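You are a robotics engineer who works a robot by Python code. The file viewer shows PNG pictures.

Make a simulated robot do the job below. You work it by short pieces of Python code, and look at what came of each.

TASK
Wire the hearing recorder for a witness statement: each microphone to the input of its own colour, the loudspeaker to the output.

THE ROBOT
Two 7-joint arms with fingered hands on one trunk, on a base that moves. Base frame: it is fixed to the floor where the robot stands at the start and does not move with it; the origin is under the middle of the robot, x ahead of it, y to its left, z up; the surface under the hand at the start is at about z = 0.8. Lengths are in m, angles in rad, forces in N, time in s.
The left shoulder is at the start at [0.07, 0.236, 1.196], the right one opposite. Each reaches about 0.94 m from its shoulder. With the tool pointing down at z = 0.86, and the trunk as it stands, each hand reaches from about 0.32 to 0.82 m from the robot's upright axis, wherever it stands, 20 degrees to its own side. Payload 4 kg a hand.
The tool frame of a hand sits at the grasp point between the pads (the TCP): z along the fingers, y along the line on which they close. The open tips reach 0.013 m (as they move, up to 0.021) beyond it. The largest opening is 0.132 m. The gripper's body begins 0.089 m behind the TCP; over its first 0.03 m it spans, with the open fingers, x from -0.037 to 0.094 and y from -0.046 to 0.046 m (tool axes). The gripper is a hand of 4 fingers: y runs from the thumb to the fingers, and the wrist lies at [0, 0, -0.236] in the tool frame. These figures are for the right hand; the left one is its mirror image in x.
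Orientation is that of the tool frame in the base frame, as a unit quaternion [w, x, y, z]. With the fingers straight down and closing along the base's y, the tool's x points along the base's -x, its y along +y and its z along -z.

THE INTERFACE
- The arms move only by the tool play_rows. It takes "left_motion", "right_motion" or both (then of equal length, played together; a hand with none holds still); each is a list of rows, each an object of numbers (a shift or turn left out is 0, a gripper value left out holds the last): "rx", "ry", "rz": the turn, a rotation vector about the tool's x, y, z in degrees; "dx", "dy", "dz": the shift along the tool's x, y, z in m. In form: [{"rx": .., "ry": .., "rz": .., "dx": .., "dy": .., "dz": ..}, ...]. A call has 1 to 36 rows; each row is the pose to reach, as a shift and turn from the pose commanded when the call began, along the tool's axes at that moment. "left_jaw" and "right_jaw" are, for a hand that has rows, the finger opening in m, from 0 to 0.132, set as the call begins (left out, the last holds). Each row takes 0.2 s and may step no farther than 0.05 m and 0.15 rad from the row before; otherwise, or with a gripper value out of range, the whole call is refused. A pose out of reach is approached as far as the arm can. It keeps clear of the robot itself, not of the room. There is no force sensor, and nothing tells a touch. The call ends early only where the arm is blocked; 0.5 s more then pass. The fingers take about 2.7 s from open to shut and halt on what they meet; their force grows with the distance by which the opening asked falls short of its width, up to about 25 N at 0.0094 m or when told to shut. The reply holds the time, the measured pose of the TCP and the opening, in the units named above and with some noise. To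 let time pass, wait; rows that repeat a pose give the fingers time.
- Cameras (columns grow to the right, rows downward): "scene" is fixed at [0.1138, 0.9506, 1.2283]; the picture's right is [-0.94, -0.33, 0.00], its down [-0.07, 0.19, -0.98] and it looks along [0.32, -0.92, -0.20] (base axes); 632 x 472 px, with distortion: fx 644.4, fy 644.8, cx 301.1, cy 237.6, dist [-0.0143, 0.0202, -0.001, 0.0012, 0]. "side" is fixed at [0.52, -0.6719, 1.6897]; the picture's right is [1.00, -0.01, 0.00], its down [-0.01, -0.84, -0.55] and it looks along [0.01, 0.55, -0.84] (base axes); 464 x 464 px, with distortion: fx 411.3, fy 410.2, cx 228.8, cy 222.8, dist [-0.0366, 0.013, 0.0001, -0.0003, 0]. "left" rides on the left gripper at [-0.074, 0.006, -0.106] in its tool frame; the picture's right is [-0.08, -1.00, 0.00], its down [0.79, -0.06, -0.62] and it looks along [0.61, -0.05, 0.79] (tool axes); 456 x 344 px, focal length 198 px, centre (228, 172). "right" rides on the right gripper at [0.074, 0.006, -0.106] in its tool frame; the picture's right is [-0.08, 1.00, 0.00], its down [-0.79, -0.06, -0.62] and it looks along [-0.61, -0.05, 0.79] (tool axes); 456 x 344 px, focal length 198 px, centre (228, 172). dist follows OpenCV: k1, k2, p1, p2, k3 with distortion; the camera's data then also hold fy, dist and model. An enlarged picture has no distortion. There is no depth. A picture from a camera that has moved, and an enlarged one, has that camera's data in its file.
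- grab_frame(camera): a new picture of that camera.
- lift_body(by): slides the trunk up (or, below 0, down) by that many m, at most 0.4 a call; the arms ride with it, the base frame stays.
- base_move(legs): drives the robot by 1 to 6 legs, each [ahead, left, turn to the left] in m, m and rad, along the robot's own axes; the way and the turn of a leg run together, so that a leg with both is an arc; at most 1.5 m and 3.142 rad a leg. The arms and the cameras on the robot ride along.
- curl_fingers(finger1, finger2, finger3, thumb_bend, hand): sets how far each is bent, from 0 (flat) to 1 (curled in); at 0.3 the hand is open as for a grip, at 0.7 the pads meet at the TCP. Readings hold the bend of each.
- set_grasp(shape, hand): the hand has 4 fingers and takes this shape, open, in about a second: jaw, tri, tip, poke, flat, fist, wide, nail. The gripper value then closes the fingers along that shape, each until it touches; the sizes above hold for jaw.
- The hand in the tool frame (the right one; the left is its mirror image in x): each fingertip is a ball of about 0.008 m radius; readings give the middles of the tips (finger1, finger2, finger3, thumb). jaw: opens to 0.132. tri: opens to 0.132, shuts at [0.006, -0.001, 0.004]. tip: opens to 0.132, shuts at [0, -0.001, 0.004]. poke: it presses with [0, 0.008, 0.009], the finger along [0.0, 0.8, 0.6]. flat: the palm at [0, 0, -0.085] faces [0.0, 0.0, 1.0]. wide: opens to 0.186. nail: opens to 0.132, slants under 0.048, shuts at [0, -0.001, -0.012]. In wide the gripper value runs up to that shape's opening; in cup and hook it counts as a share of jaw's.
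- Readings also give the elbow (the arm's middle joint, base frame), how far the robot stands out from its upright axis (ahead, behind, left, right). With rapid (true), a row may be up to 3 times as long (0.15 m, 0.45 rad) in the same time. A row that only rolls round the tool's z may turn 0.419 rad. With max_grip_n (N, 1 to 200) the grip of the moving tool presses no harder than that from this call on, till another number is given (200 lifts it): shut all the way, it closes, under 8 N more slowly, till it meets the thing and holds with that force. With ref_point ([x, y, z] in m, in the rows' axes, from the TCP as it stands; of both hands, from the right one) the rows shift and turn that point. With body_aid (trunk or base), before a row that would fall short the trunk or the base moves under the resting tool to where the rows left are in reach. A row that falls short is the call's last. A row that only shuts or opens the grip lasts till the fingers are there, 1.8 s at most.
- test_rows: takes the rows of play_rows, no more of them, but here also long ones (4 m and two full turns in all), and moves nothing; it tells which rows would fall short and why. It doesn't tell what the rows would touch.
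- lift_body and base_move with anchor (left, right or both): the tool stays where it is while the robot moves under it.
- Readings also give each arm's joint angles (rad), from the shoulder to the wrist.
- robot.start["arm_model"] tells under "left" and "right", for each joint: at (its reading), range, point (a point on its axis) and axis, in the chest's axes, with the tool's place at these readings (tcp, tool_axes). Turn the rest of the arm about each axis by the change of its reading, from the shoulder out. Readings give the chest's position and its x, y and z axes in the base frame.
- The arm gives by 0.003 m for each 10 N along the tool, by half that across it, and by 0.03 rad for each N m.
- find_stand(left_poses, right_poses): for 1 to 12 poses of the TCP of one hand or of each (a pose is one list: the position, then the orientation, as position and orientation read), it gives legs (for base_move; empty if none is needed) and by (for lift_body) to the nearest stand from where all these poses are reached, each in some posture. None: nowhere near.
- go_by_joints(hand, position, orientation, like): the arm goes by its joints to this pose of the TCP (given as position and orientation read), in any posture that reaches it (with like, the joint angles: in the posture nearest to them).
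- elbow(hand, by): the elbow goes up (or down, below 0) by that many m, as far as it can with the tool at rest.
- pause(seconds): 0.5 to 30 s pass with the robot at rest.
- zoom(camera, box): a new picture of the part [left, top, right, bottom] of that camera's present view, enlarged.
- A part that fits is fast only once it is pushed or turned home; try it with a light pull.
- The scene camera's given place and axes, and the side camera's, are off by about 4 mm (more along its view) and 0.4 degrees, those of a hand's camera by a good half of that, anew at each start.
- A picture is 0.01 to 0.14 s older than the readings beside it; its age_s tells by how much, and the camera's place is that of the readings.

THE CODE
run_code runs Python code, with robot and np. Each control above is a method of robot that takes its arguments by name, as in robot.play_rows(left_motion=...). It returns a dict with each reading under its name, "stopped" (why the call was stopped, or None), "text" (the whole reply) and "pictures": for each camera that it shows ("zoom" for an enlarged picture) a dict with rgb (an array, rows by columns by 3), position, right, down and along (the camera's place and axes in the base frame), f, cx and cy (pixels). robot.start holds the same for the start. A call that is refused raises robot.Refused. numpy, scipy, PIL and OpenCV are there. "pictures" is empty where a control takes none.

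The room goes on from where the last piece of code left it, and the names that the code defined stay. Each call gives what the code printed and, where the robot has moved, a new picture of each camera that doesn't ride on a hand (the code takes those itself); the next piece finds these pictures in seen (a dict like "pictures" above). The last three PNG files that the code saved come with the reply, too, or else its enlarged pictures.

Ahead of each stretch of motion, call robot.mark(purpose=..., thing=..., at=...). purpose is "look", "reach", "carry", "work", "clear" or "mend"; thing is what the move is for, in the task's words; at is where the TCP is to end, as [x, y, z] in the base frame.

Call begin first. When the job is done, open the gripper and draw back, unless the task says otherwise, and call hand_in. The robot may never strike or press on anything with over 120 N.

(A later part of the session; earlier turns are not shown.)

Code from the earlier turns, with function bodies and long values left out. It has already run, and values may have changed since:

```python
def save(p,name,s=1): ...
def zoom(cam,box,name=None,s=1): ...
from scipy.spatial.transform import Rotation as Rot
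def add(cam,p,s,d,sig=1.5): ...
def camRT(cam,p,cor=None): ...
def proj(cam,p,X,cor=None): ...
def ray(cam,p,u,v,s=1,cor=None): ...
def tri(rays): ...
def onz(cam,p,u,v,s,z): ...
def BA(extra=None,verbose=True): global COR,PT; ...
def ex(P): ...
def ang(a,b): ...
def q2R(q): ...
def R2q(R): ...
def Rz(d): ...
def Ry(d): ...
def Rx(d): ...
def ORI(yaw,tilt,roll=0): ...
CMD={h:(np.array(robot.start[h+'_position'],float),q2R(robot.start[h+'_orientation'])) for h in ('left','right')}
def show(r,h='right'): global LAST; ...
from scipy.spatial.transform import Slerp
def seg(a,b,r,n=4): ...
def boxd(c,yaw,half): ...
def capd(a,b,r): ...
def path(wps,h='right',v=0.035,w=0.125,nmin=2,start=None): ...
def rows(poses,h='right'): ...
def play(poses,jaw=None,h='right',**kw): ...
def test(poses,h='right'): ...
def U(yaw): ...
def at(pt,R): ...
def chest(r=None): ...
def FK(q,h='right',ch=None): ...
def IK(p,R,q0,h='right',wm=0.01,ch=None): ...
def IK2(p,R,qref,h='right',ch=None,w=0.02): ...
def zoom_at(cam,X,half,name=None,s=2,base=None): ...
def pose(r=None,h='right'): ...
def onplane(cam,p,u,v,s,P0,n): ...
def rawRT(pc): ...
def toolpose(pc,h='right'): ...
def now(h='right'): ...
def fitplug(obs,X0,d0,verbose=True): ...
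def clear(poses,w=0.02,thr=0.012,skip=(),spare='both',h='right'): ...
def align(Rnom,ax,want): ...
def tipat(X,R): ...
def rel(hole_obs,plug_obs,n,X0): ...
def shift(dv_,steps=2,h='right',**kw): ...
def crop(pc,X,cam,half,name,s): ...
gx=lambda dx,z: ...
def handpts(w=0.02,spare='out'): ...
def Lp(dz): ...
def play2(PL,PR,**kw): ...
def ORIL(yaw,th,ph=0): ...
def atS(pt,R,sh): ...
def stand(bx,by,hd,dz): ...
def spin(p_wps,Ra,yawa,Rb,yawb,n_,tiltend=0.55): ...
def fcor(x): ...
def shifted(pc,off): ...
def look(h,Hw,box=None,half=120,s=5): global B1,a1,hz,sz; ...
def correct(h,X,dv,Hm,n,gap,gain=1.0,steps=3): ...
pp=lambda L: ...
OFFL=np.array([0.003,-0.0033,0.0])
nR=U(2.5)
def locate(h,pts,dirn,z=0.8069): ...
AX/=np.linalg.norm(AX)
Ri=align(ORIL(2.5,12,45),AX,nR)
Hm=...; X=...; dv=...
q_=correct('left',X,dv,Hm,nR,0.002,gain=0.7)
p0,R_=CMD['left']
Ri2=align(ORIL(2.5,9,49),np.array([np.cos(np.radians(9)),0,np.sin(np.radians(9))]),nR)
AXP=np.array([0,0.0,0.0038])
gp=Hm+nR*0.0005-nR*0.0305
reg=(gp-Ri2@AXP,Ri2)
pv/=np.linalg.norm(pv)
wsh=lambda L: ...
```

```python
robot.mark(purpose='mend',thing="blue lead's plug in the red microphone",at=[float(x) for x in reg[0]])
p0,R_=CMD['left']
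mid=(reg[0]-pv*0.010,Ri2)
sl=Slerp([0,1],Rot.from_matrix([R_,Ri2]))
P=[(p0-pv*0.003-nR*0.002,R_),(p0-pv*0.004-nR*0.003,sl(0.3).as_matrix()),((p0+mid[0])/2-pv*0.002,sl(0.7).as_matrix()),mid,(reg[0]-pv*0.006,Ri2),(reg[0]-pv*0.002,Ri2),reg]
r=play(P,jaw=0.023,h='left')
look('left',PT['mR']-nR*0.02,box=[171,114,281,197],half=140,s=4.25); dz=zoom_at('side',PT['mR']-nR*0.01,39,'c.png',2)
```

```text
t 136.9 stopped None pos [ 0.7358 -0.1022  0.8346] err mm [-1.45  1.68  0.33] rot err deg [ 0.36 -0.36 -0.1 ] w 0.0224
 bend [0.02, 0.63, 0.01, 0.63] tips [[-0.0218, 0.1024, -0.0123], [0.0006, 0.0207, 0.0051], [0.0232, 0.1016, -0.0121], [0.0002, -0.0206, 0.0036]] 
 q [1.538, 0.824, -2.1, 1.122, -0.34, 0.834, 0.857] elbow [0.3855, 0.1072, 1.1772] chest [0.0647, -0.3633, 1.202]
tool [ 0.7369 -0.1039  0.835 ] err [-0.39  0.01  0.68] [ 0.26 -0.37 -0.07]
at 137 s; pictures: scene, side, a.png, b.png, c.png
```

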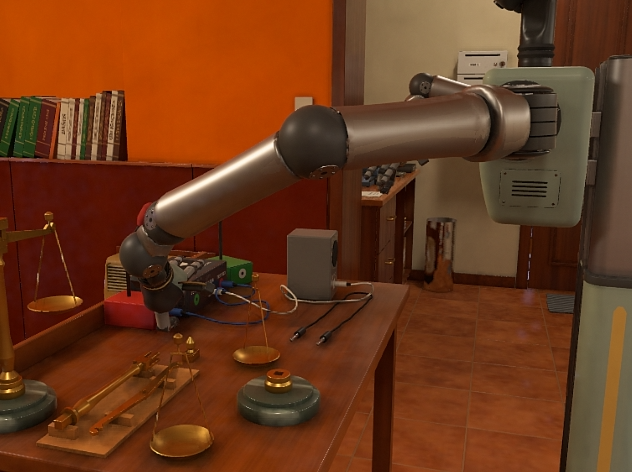

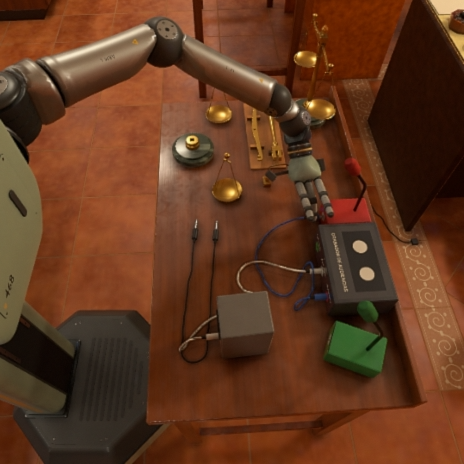

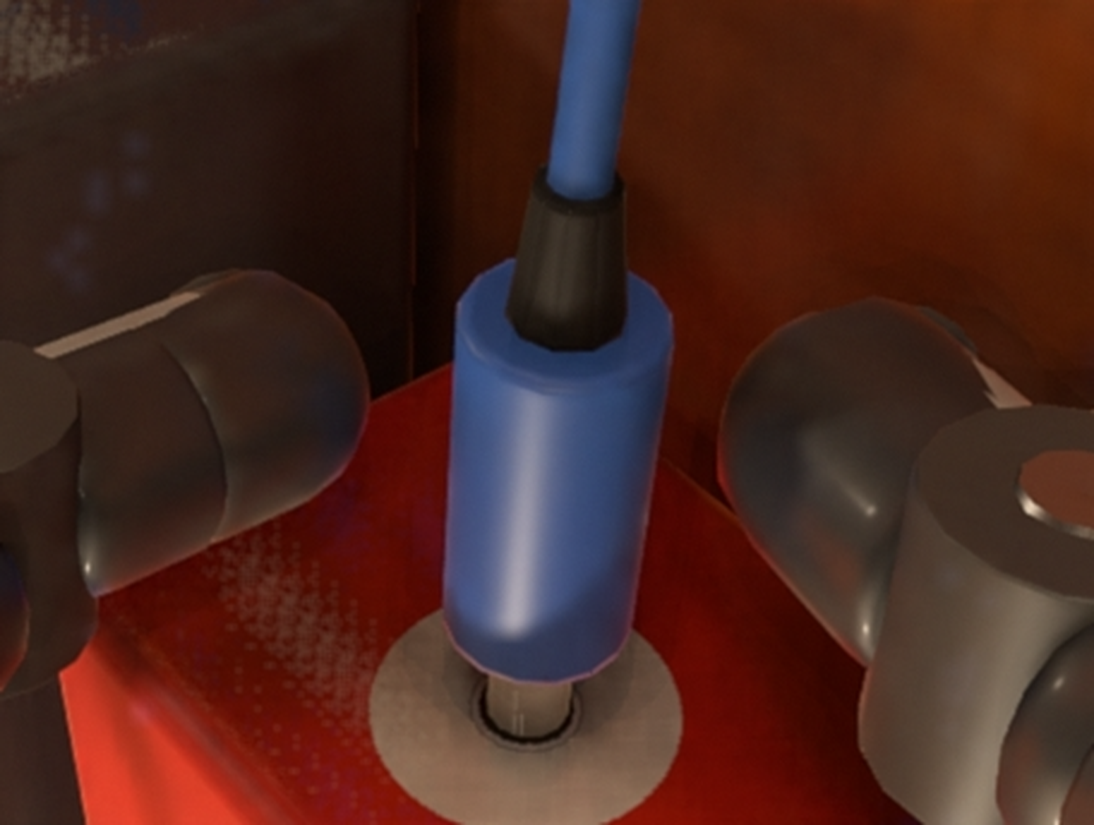

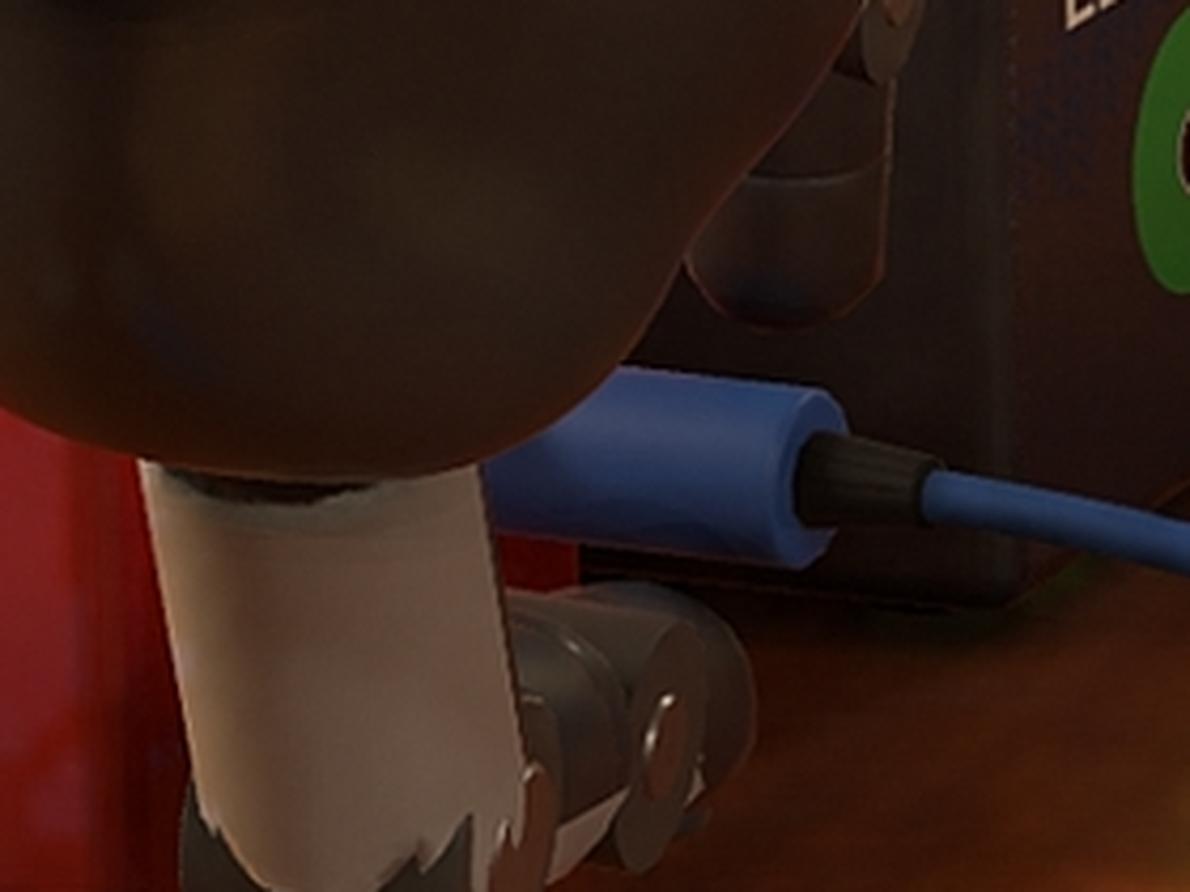

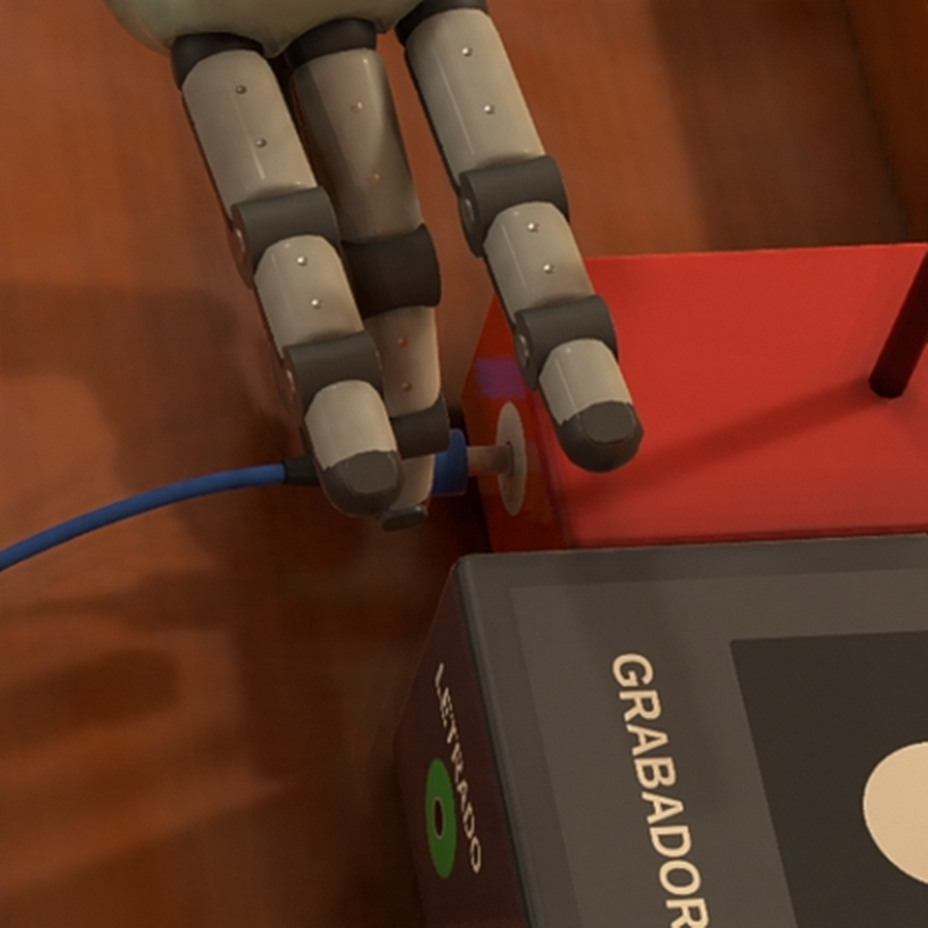

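```python
p0,R_=CMD['left']; p1=p0-R_[:,1]*0.0008+pv*0.0005
r=play([(p1,R_)]*6,jaw=0.0,h='left',max_grip_n=25)
robot.mark(purpose='work',thing="blue lead's plug into the red microphone",at=[float(x) for x in p1+nR*0.01])
r=play(path([(p1+nR*0.013,R_)],h='left',v=0.003)+[(p1+nR*0.013,R_)],h='left')
look('left',PT['mR']-nR*0.02,box=[171,114,281,197],half=140,s=4.25); dz=zoom_at('side',PT['mR']-nR*0.01,39,'c.png',2)
```

```text
t 139.4 stopped None pos [ 0.7359 -0.1034  0.8343] err mm [-1.34  0.33  0.96] rot err deg [ 0.24 -0.21 -0.05] w 0.0084
 bend [0.23, 0.68, 0.26, 0.67] tips [[-0.0226, 0.081, 0.0016], [0.0001, 0.0108, 0.005], [0.0231, 0.0776, 0.0041], [0.0, -0.0127, 0.0031]] 
 q [1.534, 0.824, -2.098, 1.122, -0.339, 0.831, 0.857] elbow [0.3865, 0.1077, 1.1776] chest [0.0651, -0.3635, 1.202]
t 140.9 stopped None pos [ 0.7453 -0.1039  0.8321] err mm [-4.93 -0.73 -1.24] rot err deg [ 0.23 -0.   -0.14] w 0.0084
 bend [0.26, 0.69, 0.26, 0.67] tips [[-0.0237, 0.0785, 0.0034], [0.0001, 0.0108, 0.005], [0.0231, 0.0776, 0.0041], [0.0, -0.0127, 0.0031]] 
 q [1.518, 0.782, -2.096, 1.051, -0.34, 0.873, 0.859] elbow [0.3964, 0.0983, 1.173] chest [0.0622, -0.3638, 1.2021]
tool [ 0.7463 -0.1041  0.832 ] err [-3.95 -0.94 -1.32] [ 0.25  0.03 -0.28]
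at 141 s; pictures: scene, side, a.png, b.png, c.png
```

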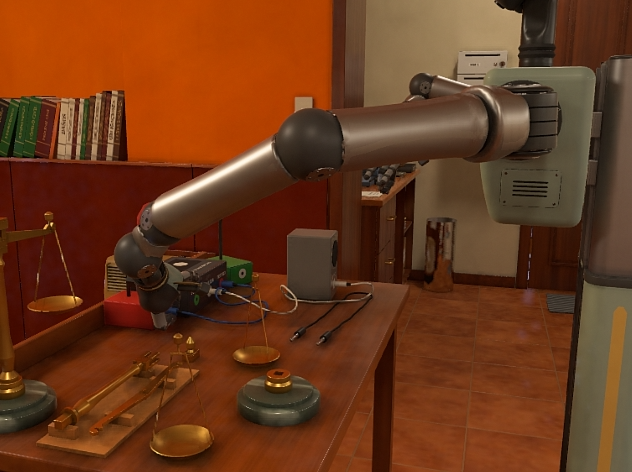

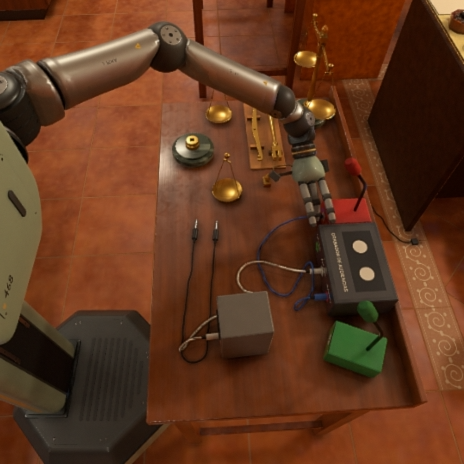

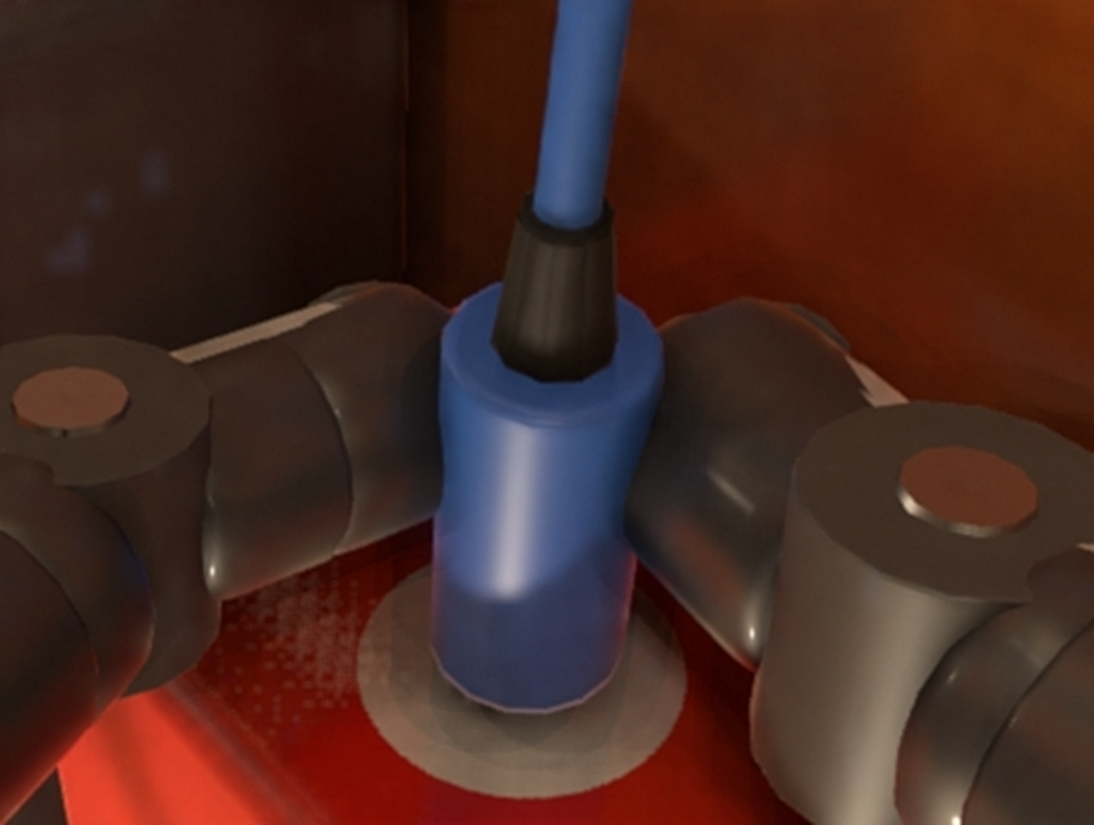

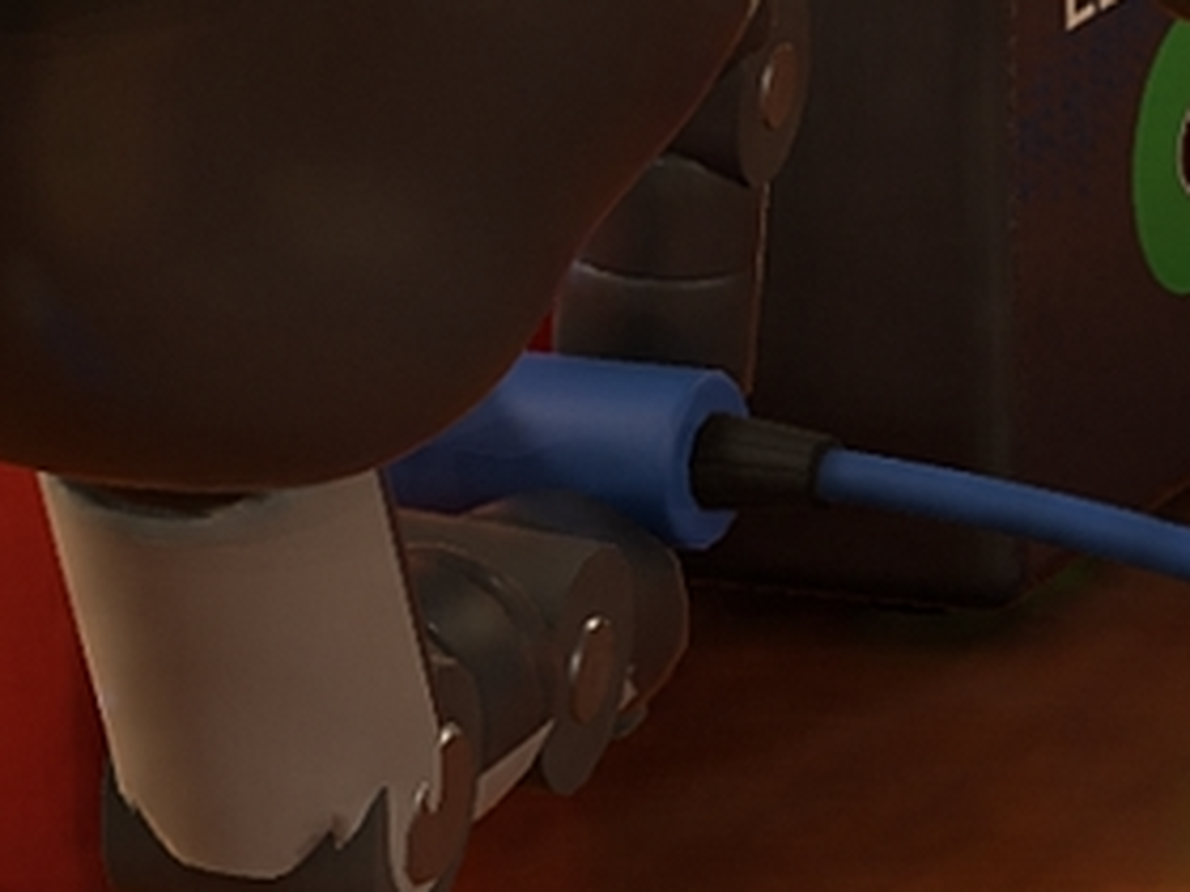

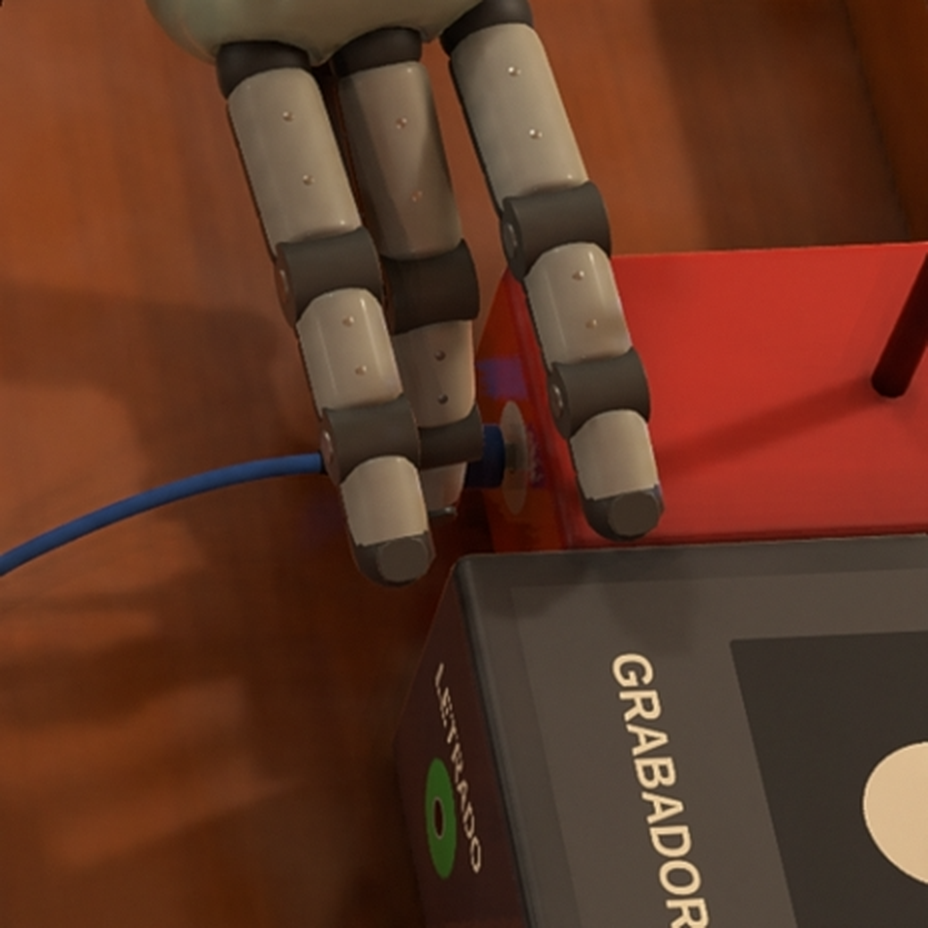

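```python
p0,R_=CMD['left']; p1=p0+nR*0.0032
r=play([(p0+nR*0.0016,R_),(p1,R_),(p1,R_)],h='left')
look('left',PT['mR']-nR*0.02,box=[171,114,281,197],half=140,s=4.25); dz=zoom_at('side',PT['mR']-nR*0.01,39,'c.png',2)
```

```text
t 141.6 stopped None pos [ 0.7482 -0.1022  0.8337] err mm [-5.23  0.83  0.36] rot err deg [ 0.23  0.05 -0.3 ] w 0.0084
 bend [0.26, 0.69, 0.26, 0.67] tips [[-0.0237, 0.0785, 0.0034], [0.0001, 0.0108, 0.005], [0.0231, 0.0776, 0.0041], [0.0, -0.0127, 0.0031]] 
 q [1.515, 0.77, -2.094, 1.028, -0.34, 0.883, 0.859] elbow [0.4002, 0.0944, 1.1728] chest [0.0621, -0.3638, 1.2021]
tool [ 0.7495 -0.103   0.8328] err [-3.97 -0.01 -0.51] [ 0.24  0.09 -0.42]
at 142 s; pictures: scene, side, a.png, b.png, c.png
```

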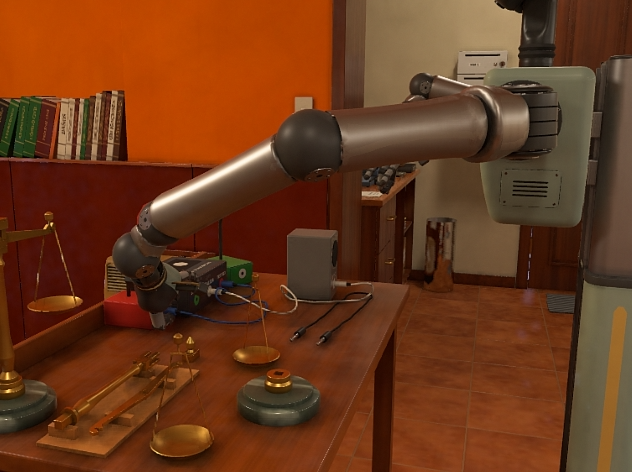

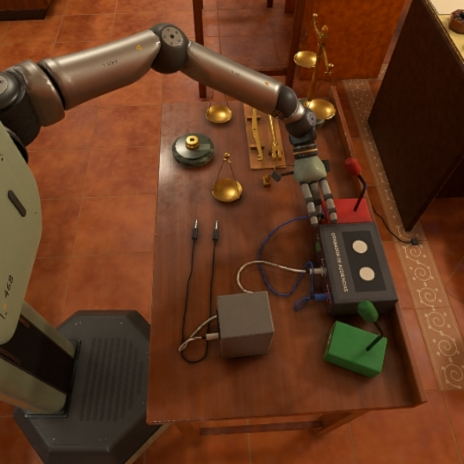

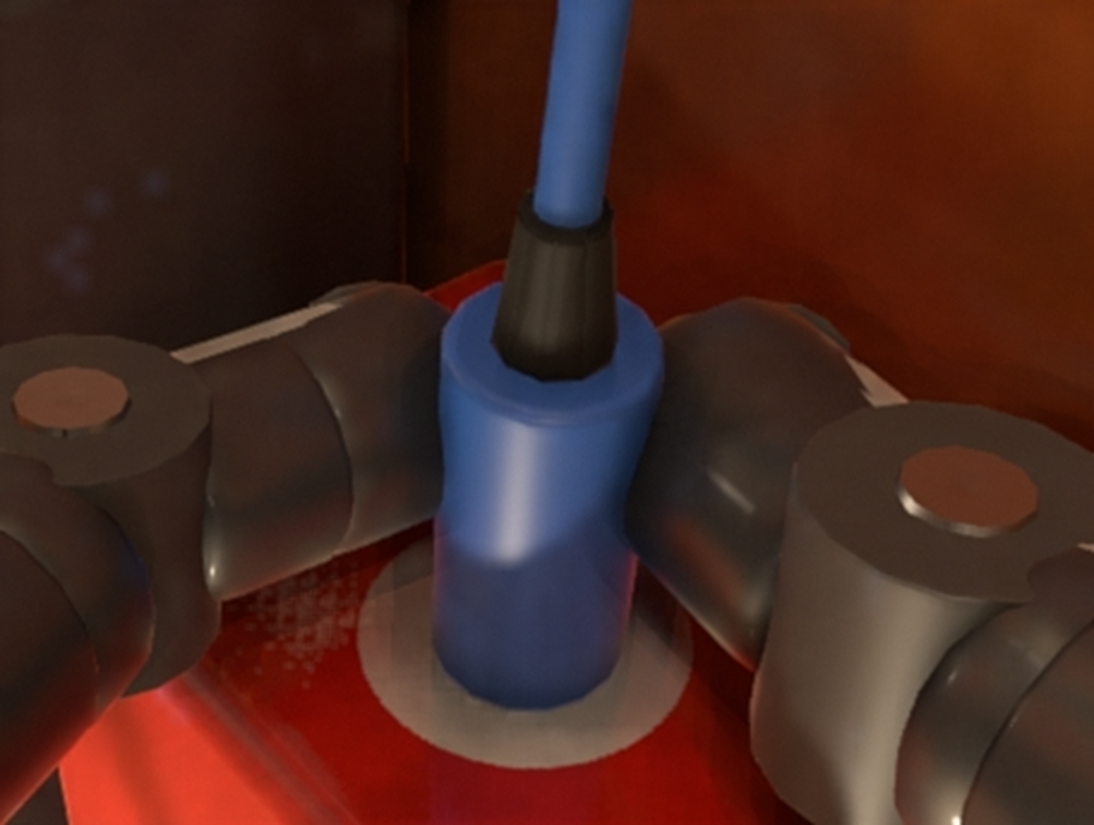

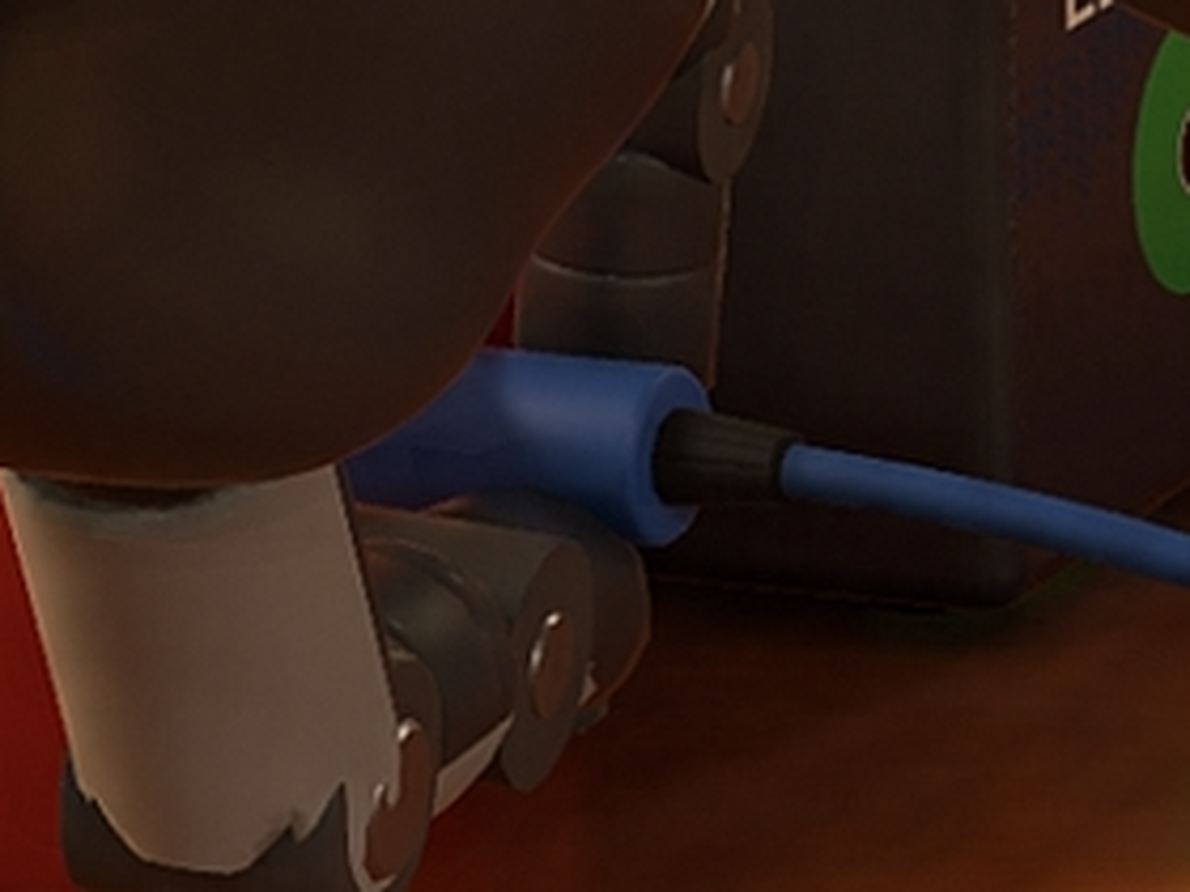

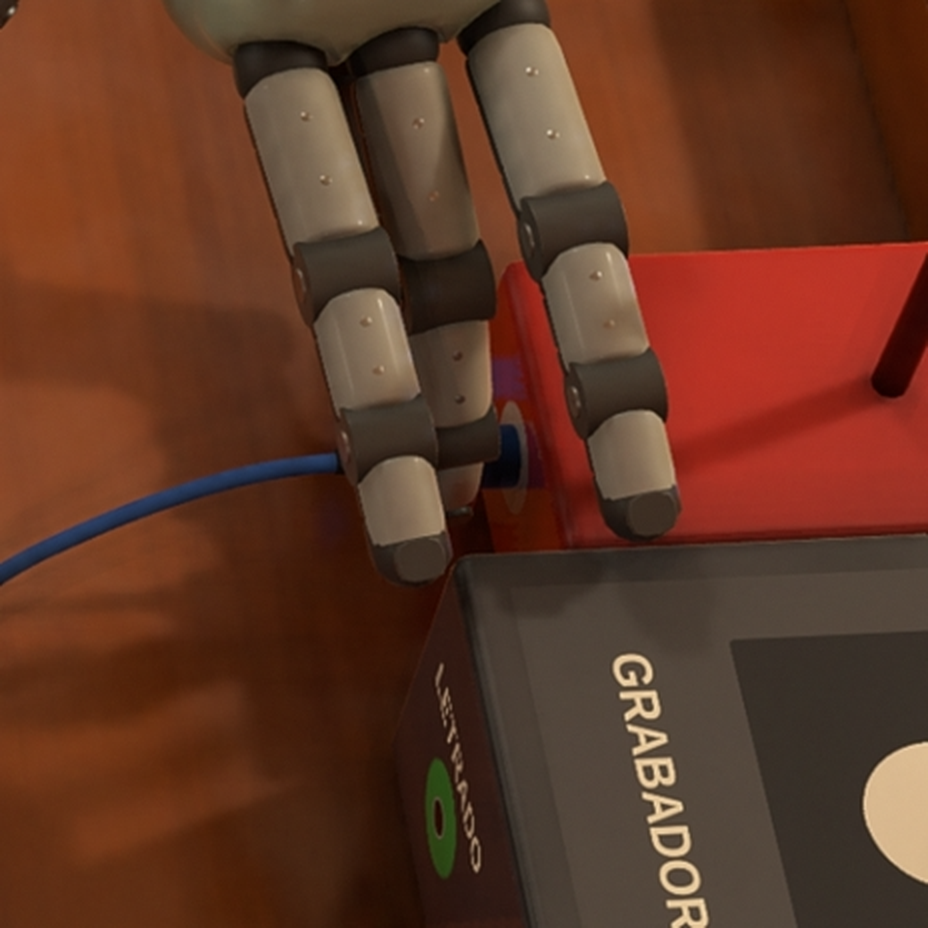

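```python
p0,R_=CMD['left']; p1=p0+nR*0.0015; p2=p0-nR*0.0058
r=play([(p1,R_),(p1,R_),(p0-nR*0.002,R_),(p0-nR*0.0045,R_),(p2,R_),(p2,R_)],h='left')
look('left',PT['mR']-nR*0.02,box=[171,114,281,197],half=140,s=4.25); dz=zoom_at('side',PT['mR']-nR*0.01,39,'c.png',2)
```

```text
t 142.9 stopped None pos [ 0.7485 -0.1026  0.8329] err mm [ 0.87  0.68 -0.44] rot err deg [ 0.39 -0.2  -0.05] w 0.0084
 bend [0.26, 0.69, 0.26, 0.67] tips [[-0.0237, 0.0785, 0.0034], [0.0001, 0.0108, 0.005], [0.0231, 0.0776, 0.0041], [0.0, -0.0127, 0.0031]] 
 q [1.52, 0.787, -2.091, 1.056, -0.342, 0.864, 0.855] elbow [0.3964, 0.0973, 1.1729] chest [0.065, -0.3634, 1.2017]
tool [ 0.7485 -0.1046  0.834 ] err [ 0.91 -1.3   0.65] [ 0.19 -0.34 -0.15]
at 143 s; pictures: scene, side, a.png, b.png, c.png
```

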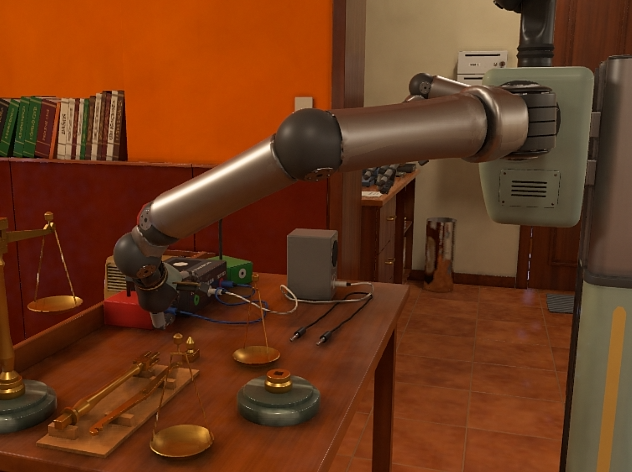

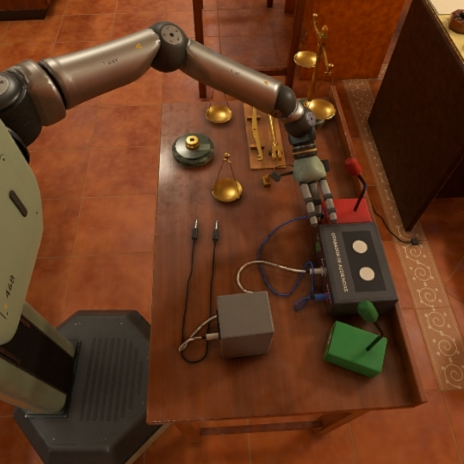

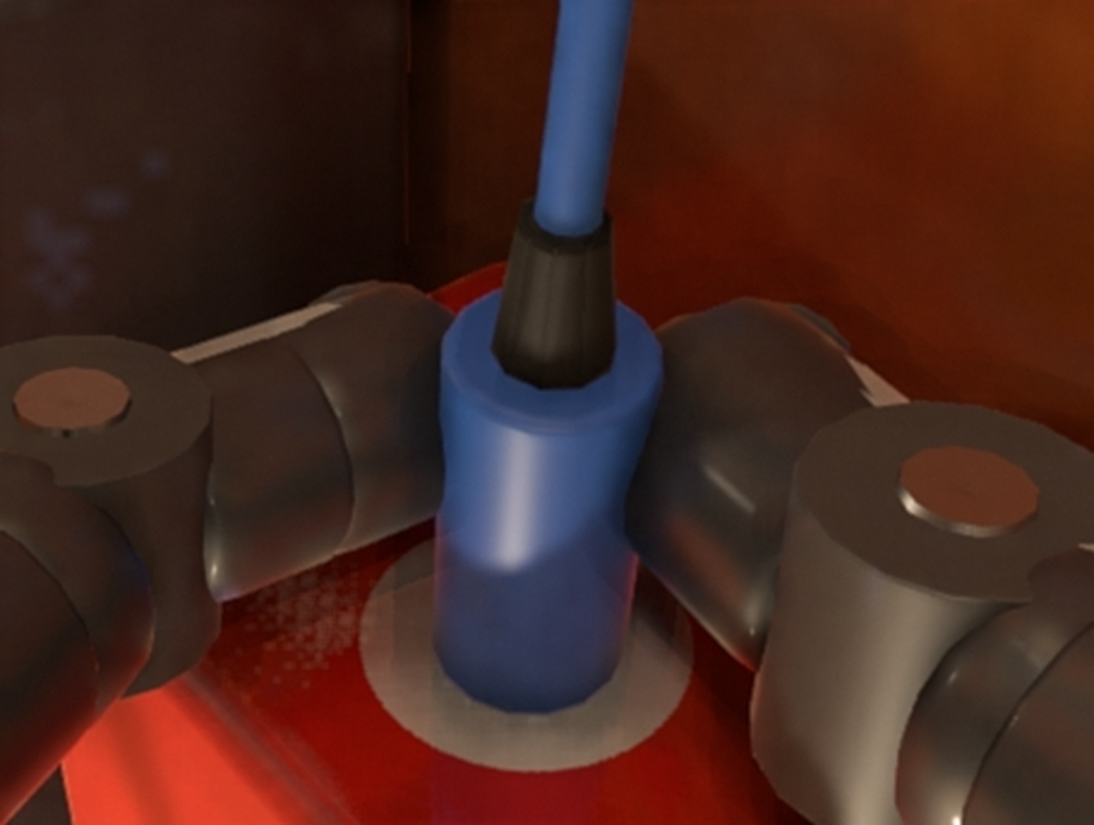

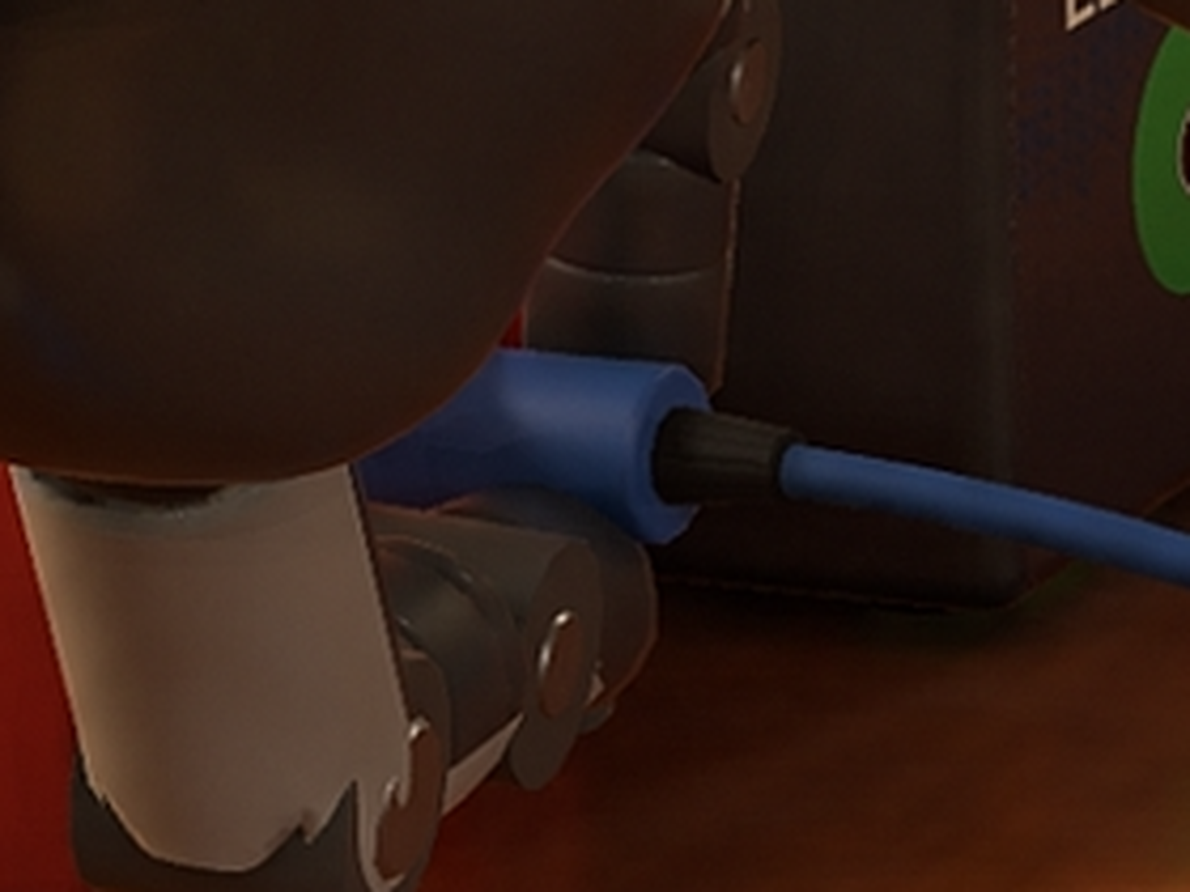

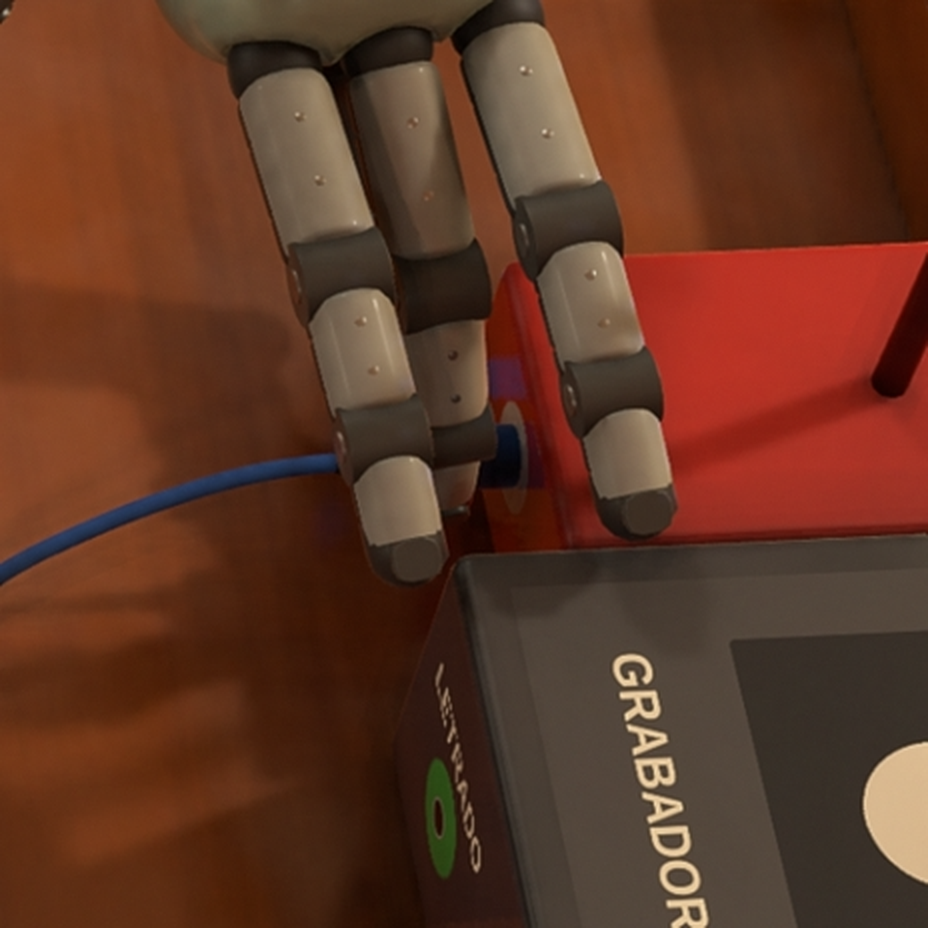

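```python
dz=zoom_at('side',np.array([0.58,-0.28,0.81]),100,'c.png',2.4)
X=(PT['kFt']+PT['kFb'])/2
sK=crop(zoom_at('scene',X,53),X,'scene',200,'b.png',3)
dK=PT['kFt']-PT['kFb']; dK[2]=0; dK/=np.linalg.norm(dK); yK=np.degrees(np.arctan2(dK[1],dK[0])); print(yK)
for L in (0,0.030,0.0594): print((proj('scene',sK,PT['kFt']-dK*L)*3).round(0),(proj('side',dz,PT['kFt']-dK*L)*2.4).round(0))
sw=zoom('scene',[180,220,400,385],'a.png',1.8)
```

```text
86.43830245561615
[471. 555.] [361. 192.]
[587. 461.] [357. 247.]
[695. 372.] [352. 302.]
at 143 s; pictures: c.png, b.png, a.png
```

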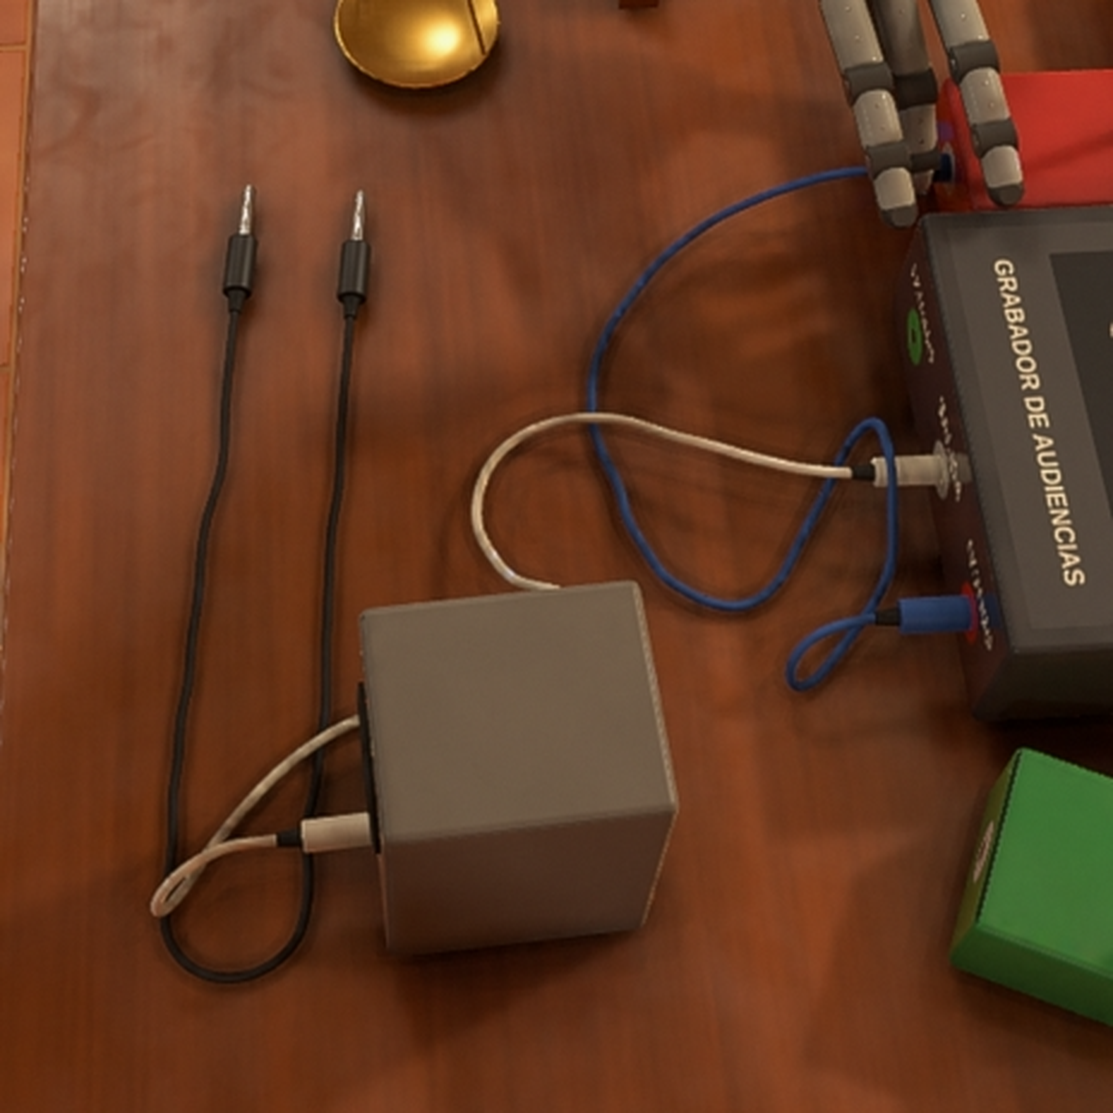

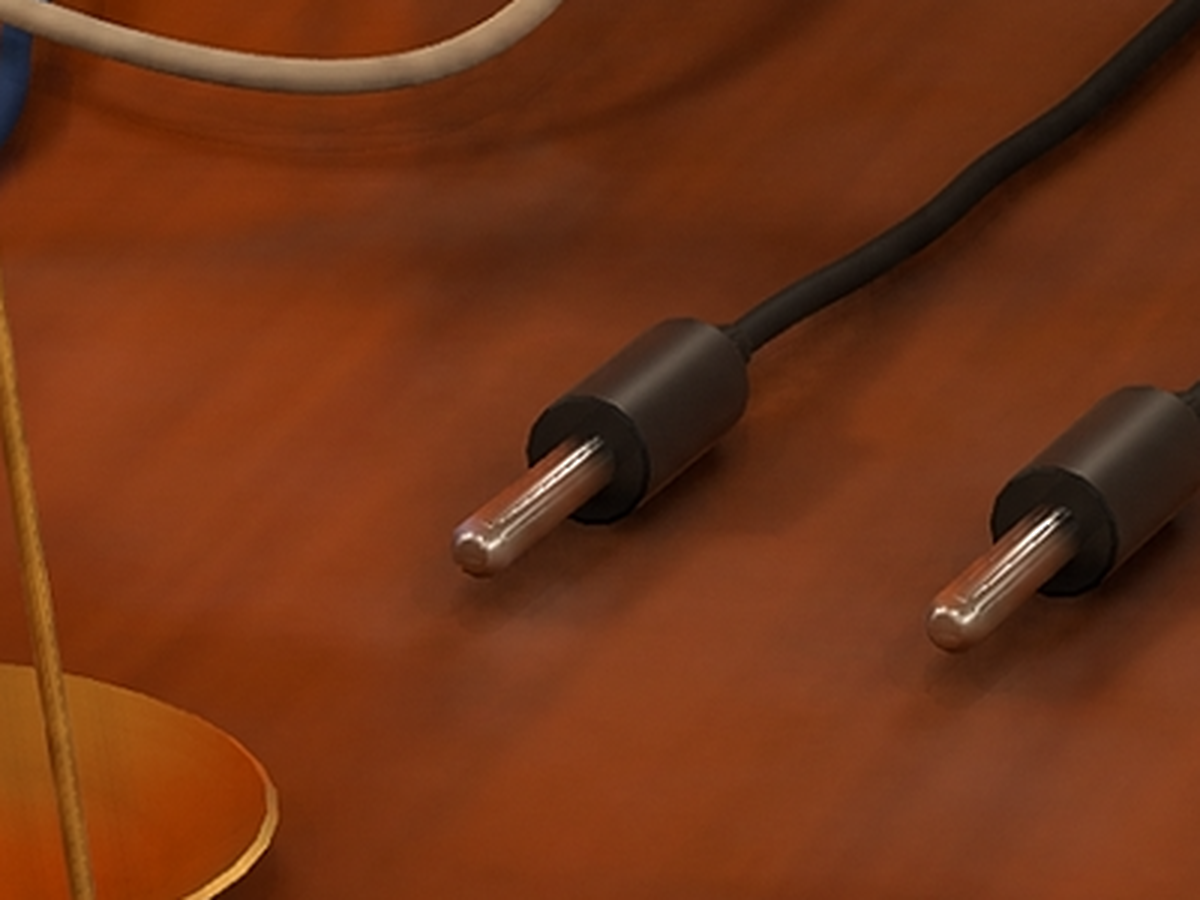

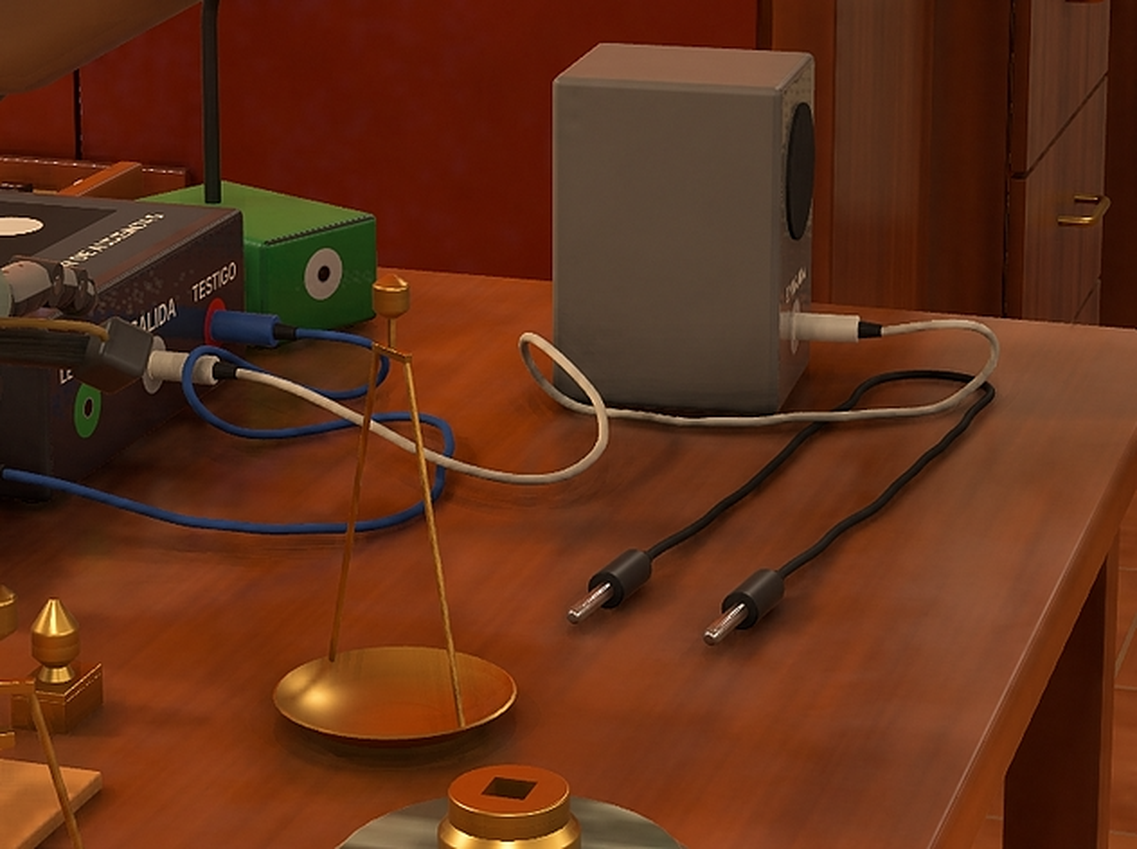

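```python
gK=PT['kFt']-dK*(0.030+0.019)+OFFL
RgK=ORIL(yK,12,-1.5); pgK=atS(gK+[0,0,0.004],RgK,'tip'); hovK=(pgK[0]+[0,0,0.016],RgK)
p0,R_=CMD['left']; pa=p0+nR*0.0015
pv=R_[:,2]-nR*(R_[:,2]@nR); pv/=np.linalg.norm(pv)
P0=[(pa,R_)]*3
W=[(pa-pv*0.026-nR*0.004,R_),(np.array([0.70,-0.115,0.895]),ORIL(14,11,32)),(np.array([0.61,-0.17,0.91]),ORIL(48,12,10)),(hovK[0]+[0.02,-0.012,0.05],ORIL(78,12,0)),hovK]
P=path(W,h='left',v=0.04,w=0.125,start=P0[-1])
print(len(P),clear(wsh(P0+P),w=0.026,thr=0.025,h='left')); print(clear(wsh([pgK]),w=0.026,thr=0.02,h='left')); test(P0+P+[pgK],'left')
nG=U(-21.3); Hg=PT['mG']+OFFL
for roll in (26,30,34):
    Ri=align(ORIL(-21.3,12,roll),AX,nG)
    print(roll,'pre',clear([tipat(PT['mG']-nG*0.012,Ri)],w=0.008,thr=0.015,h='left'),'\n    in',clear([tipat(PT['mG']+nG*0.030,Ri)],w=0.008,thr=0.015,h='left'))
    Rr=align(ORIL(-21.3,10,roll),np.array([np.cos(np.radians(10)),0,np.sin(np.radians(10))]),nG)
    print('   regrip',clear([(PT['mG']-nG*0.030-Rr@np.array([0,0,0.0048]),Rr)],w=0.023,thr=0.015,h='left'),'\n   release',clear([(PT['mG']-nG*0.020-Rr@np.array([0,0,0.0048]),Rr)],w=0.023,thr=0.015,h='left'))
```

```text
19 {('f2', 'table'): (0.0158, 21), ('f2', 'rm'): (0.0096, 0), ('th', 'table'): (0.0042, 0), ('th', 'rm'): (0.0086, 0), ('f1', 'table'): (0.0131, 21), ('f1', 'rec'): (0.0089, 0), ('f3', 'table'): (0.0229, 21), ('f3', 'rec'): (0.0093, 0)}
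{('f2', 'table'): (-0.0002, 0), ('th', 'table'): (0.002, 0), ('f1', 'table'): (-0.0029, 0), ('f3', 'table'): (0.0069, 0)}
every row is in reach
left fingertips at the last pose, as now bent (base frame): [[0.574, -0.175, 0.805], [0.508, -0.148, 0.81], [0.577, -0.13, 0.814], [0.484, -0.147, 0.813]]
26 pre {('f1', 'spk'): (0.0048, 0)} 
    in {('f2', 'gm'): (0.012, 0), ('th', 'rec'): (0.0012, 0), ('th', 'gm'): (0.0107, 0)}
   regrip {('th', 'table'): (0.014, 0), ('th', 'rec'): (0.0085, 0), ('cam', 'spk'): (0.0141, 0)} 
   release {('f2', 'gm'): (0.011, 0), ('th', 'table'): (0.014, 0), ('th', 'rec'): (-0.0007, 0), ('th', 'gm'): (0.0101, 0)}
30 pre {('f1', 'spk'): (0.0057, 0)} 
    in {('f2', 'gm'): (0.012, 0), ('th', 'rec'): (0.0005, 0), ('th', 'gm'): (0.0107, 0)}
   regrip {('th', 'table'): (0.0127, 0), ('th', 'rec'): (0.008, 0)} 
   release {('f2', 'gm'): (0.011, 0), ('th', 'table'): (0.0127, 0), ('th', 'rec'): (-0.0012, 0), ('th', 'gm'): (0.0101, 0)}
34 pre {('f1', 'spk'): (0.008, 0)} 
    in {('f2', 'gm'): (0.012, 0), ('th', 'rec'): (-0.0001, 0), ('th', 'gm'): (0.0107, 0)}
   regrip {('th', 'table'): (0.0114, 0), ('th', 'rec'): (0.0076, 0), ('palm', 'rec'): (0.0132, 0)} 
   release {('f2', 'gm'): (0.011, 0), ('th', 'table'): (0.0114, 0), ('th', 'rec'): (-0.0016, 0), ('th', 'gm'): (0.0101, 0), ('palm', 'rec'): (0.0119, 0)}
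at 143 s; pictures: scene, side
```

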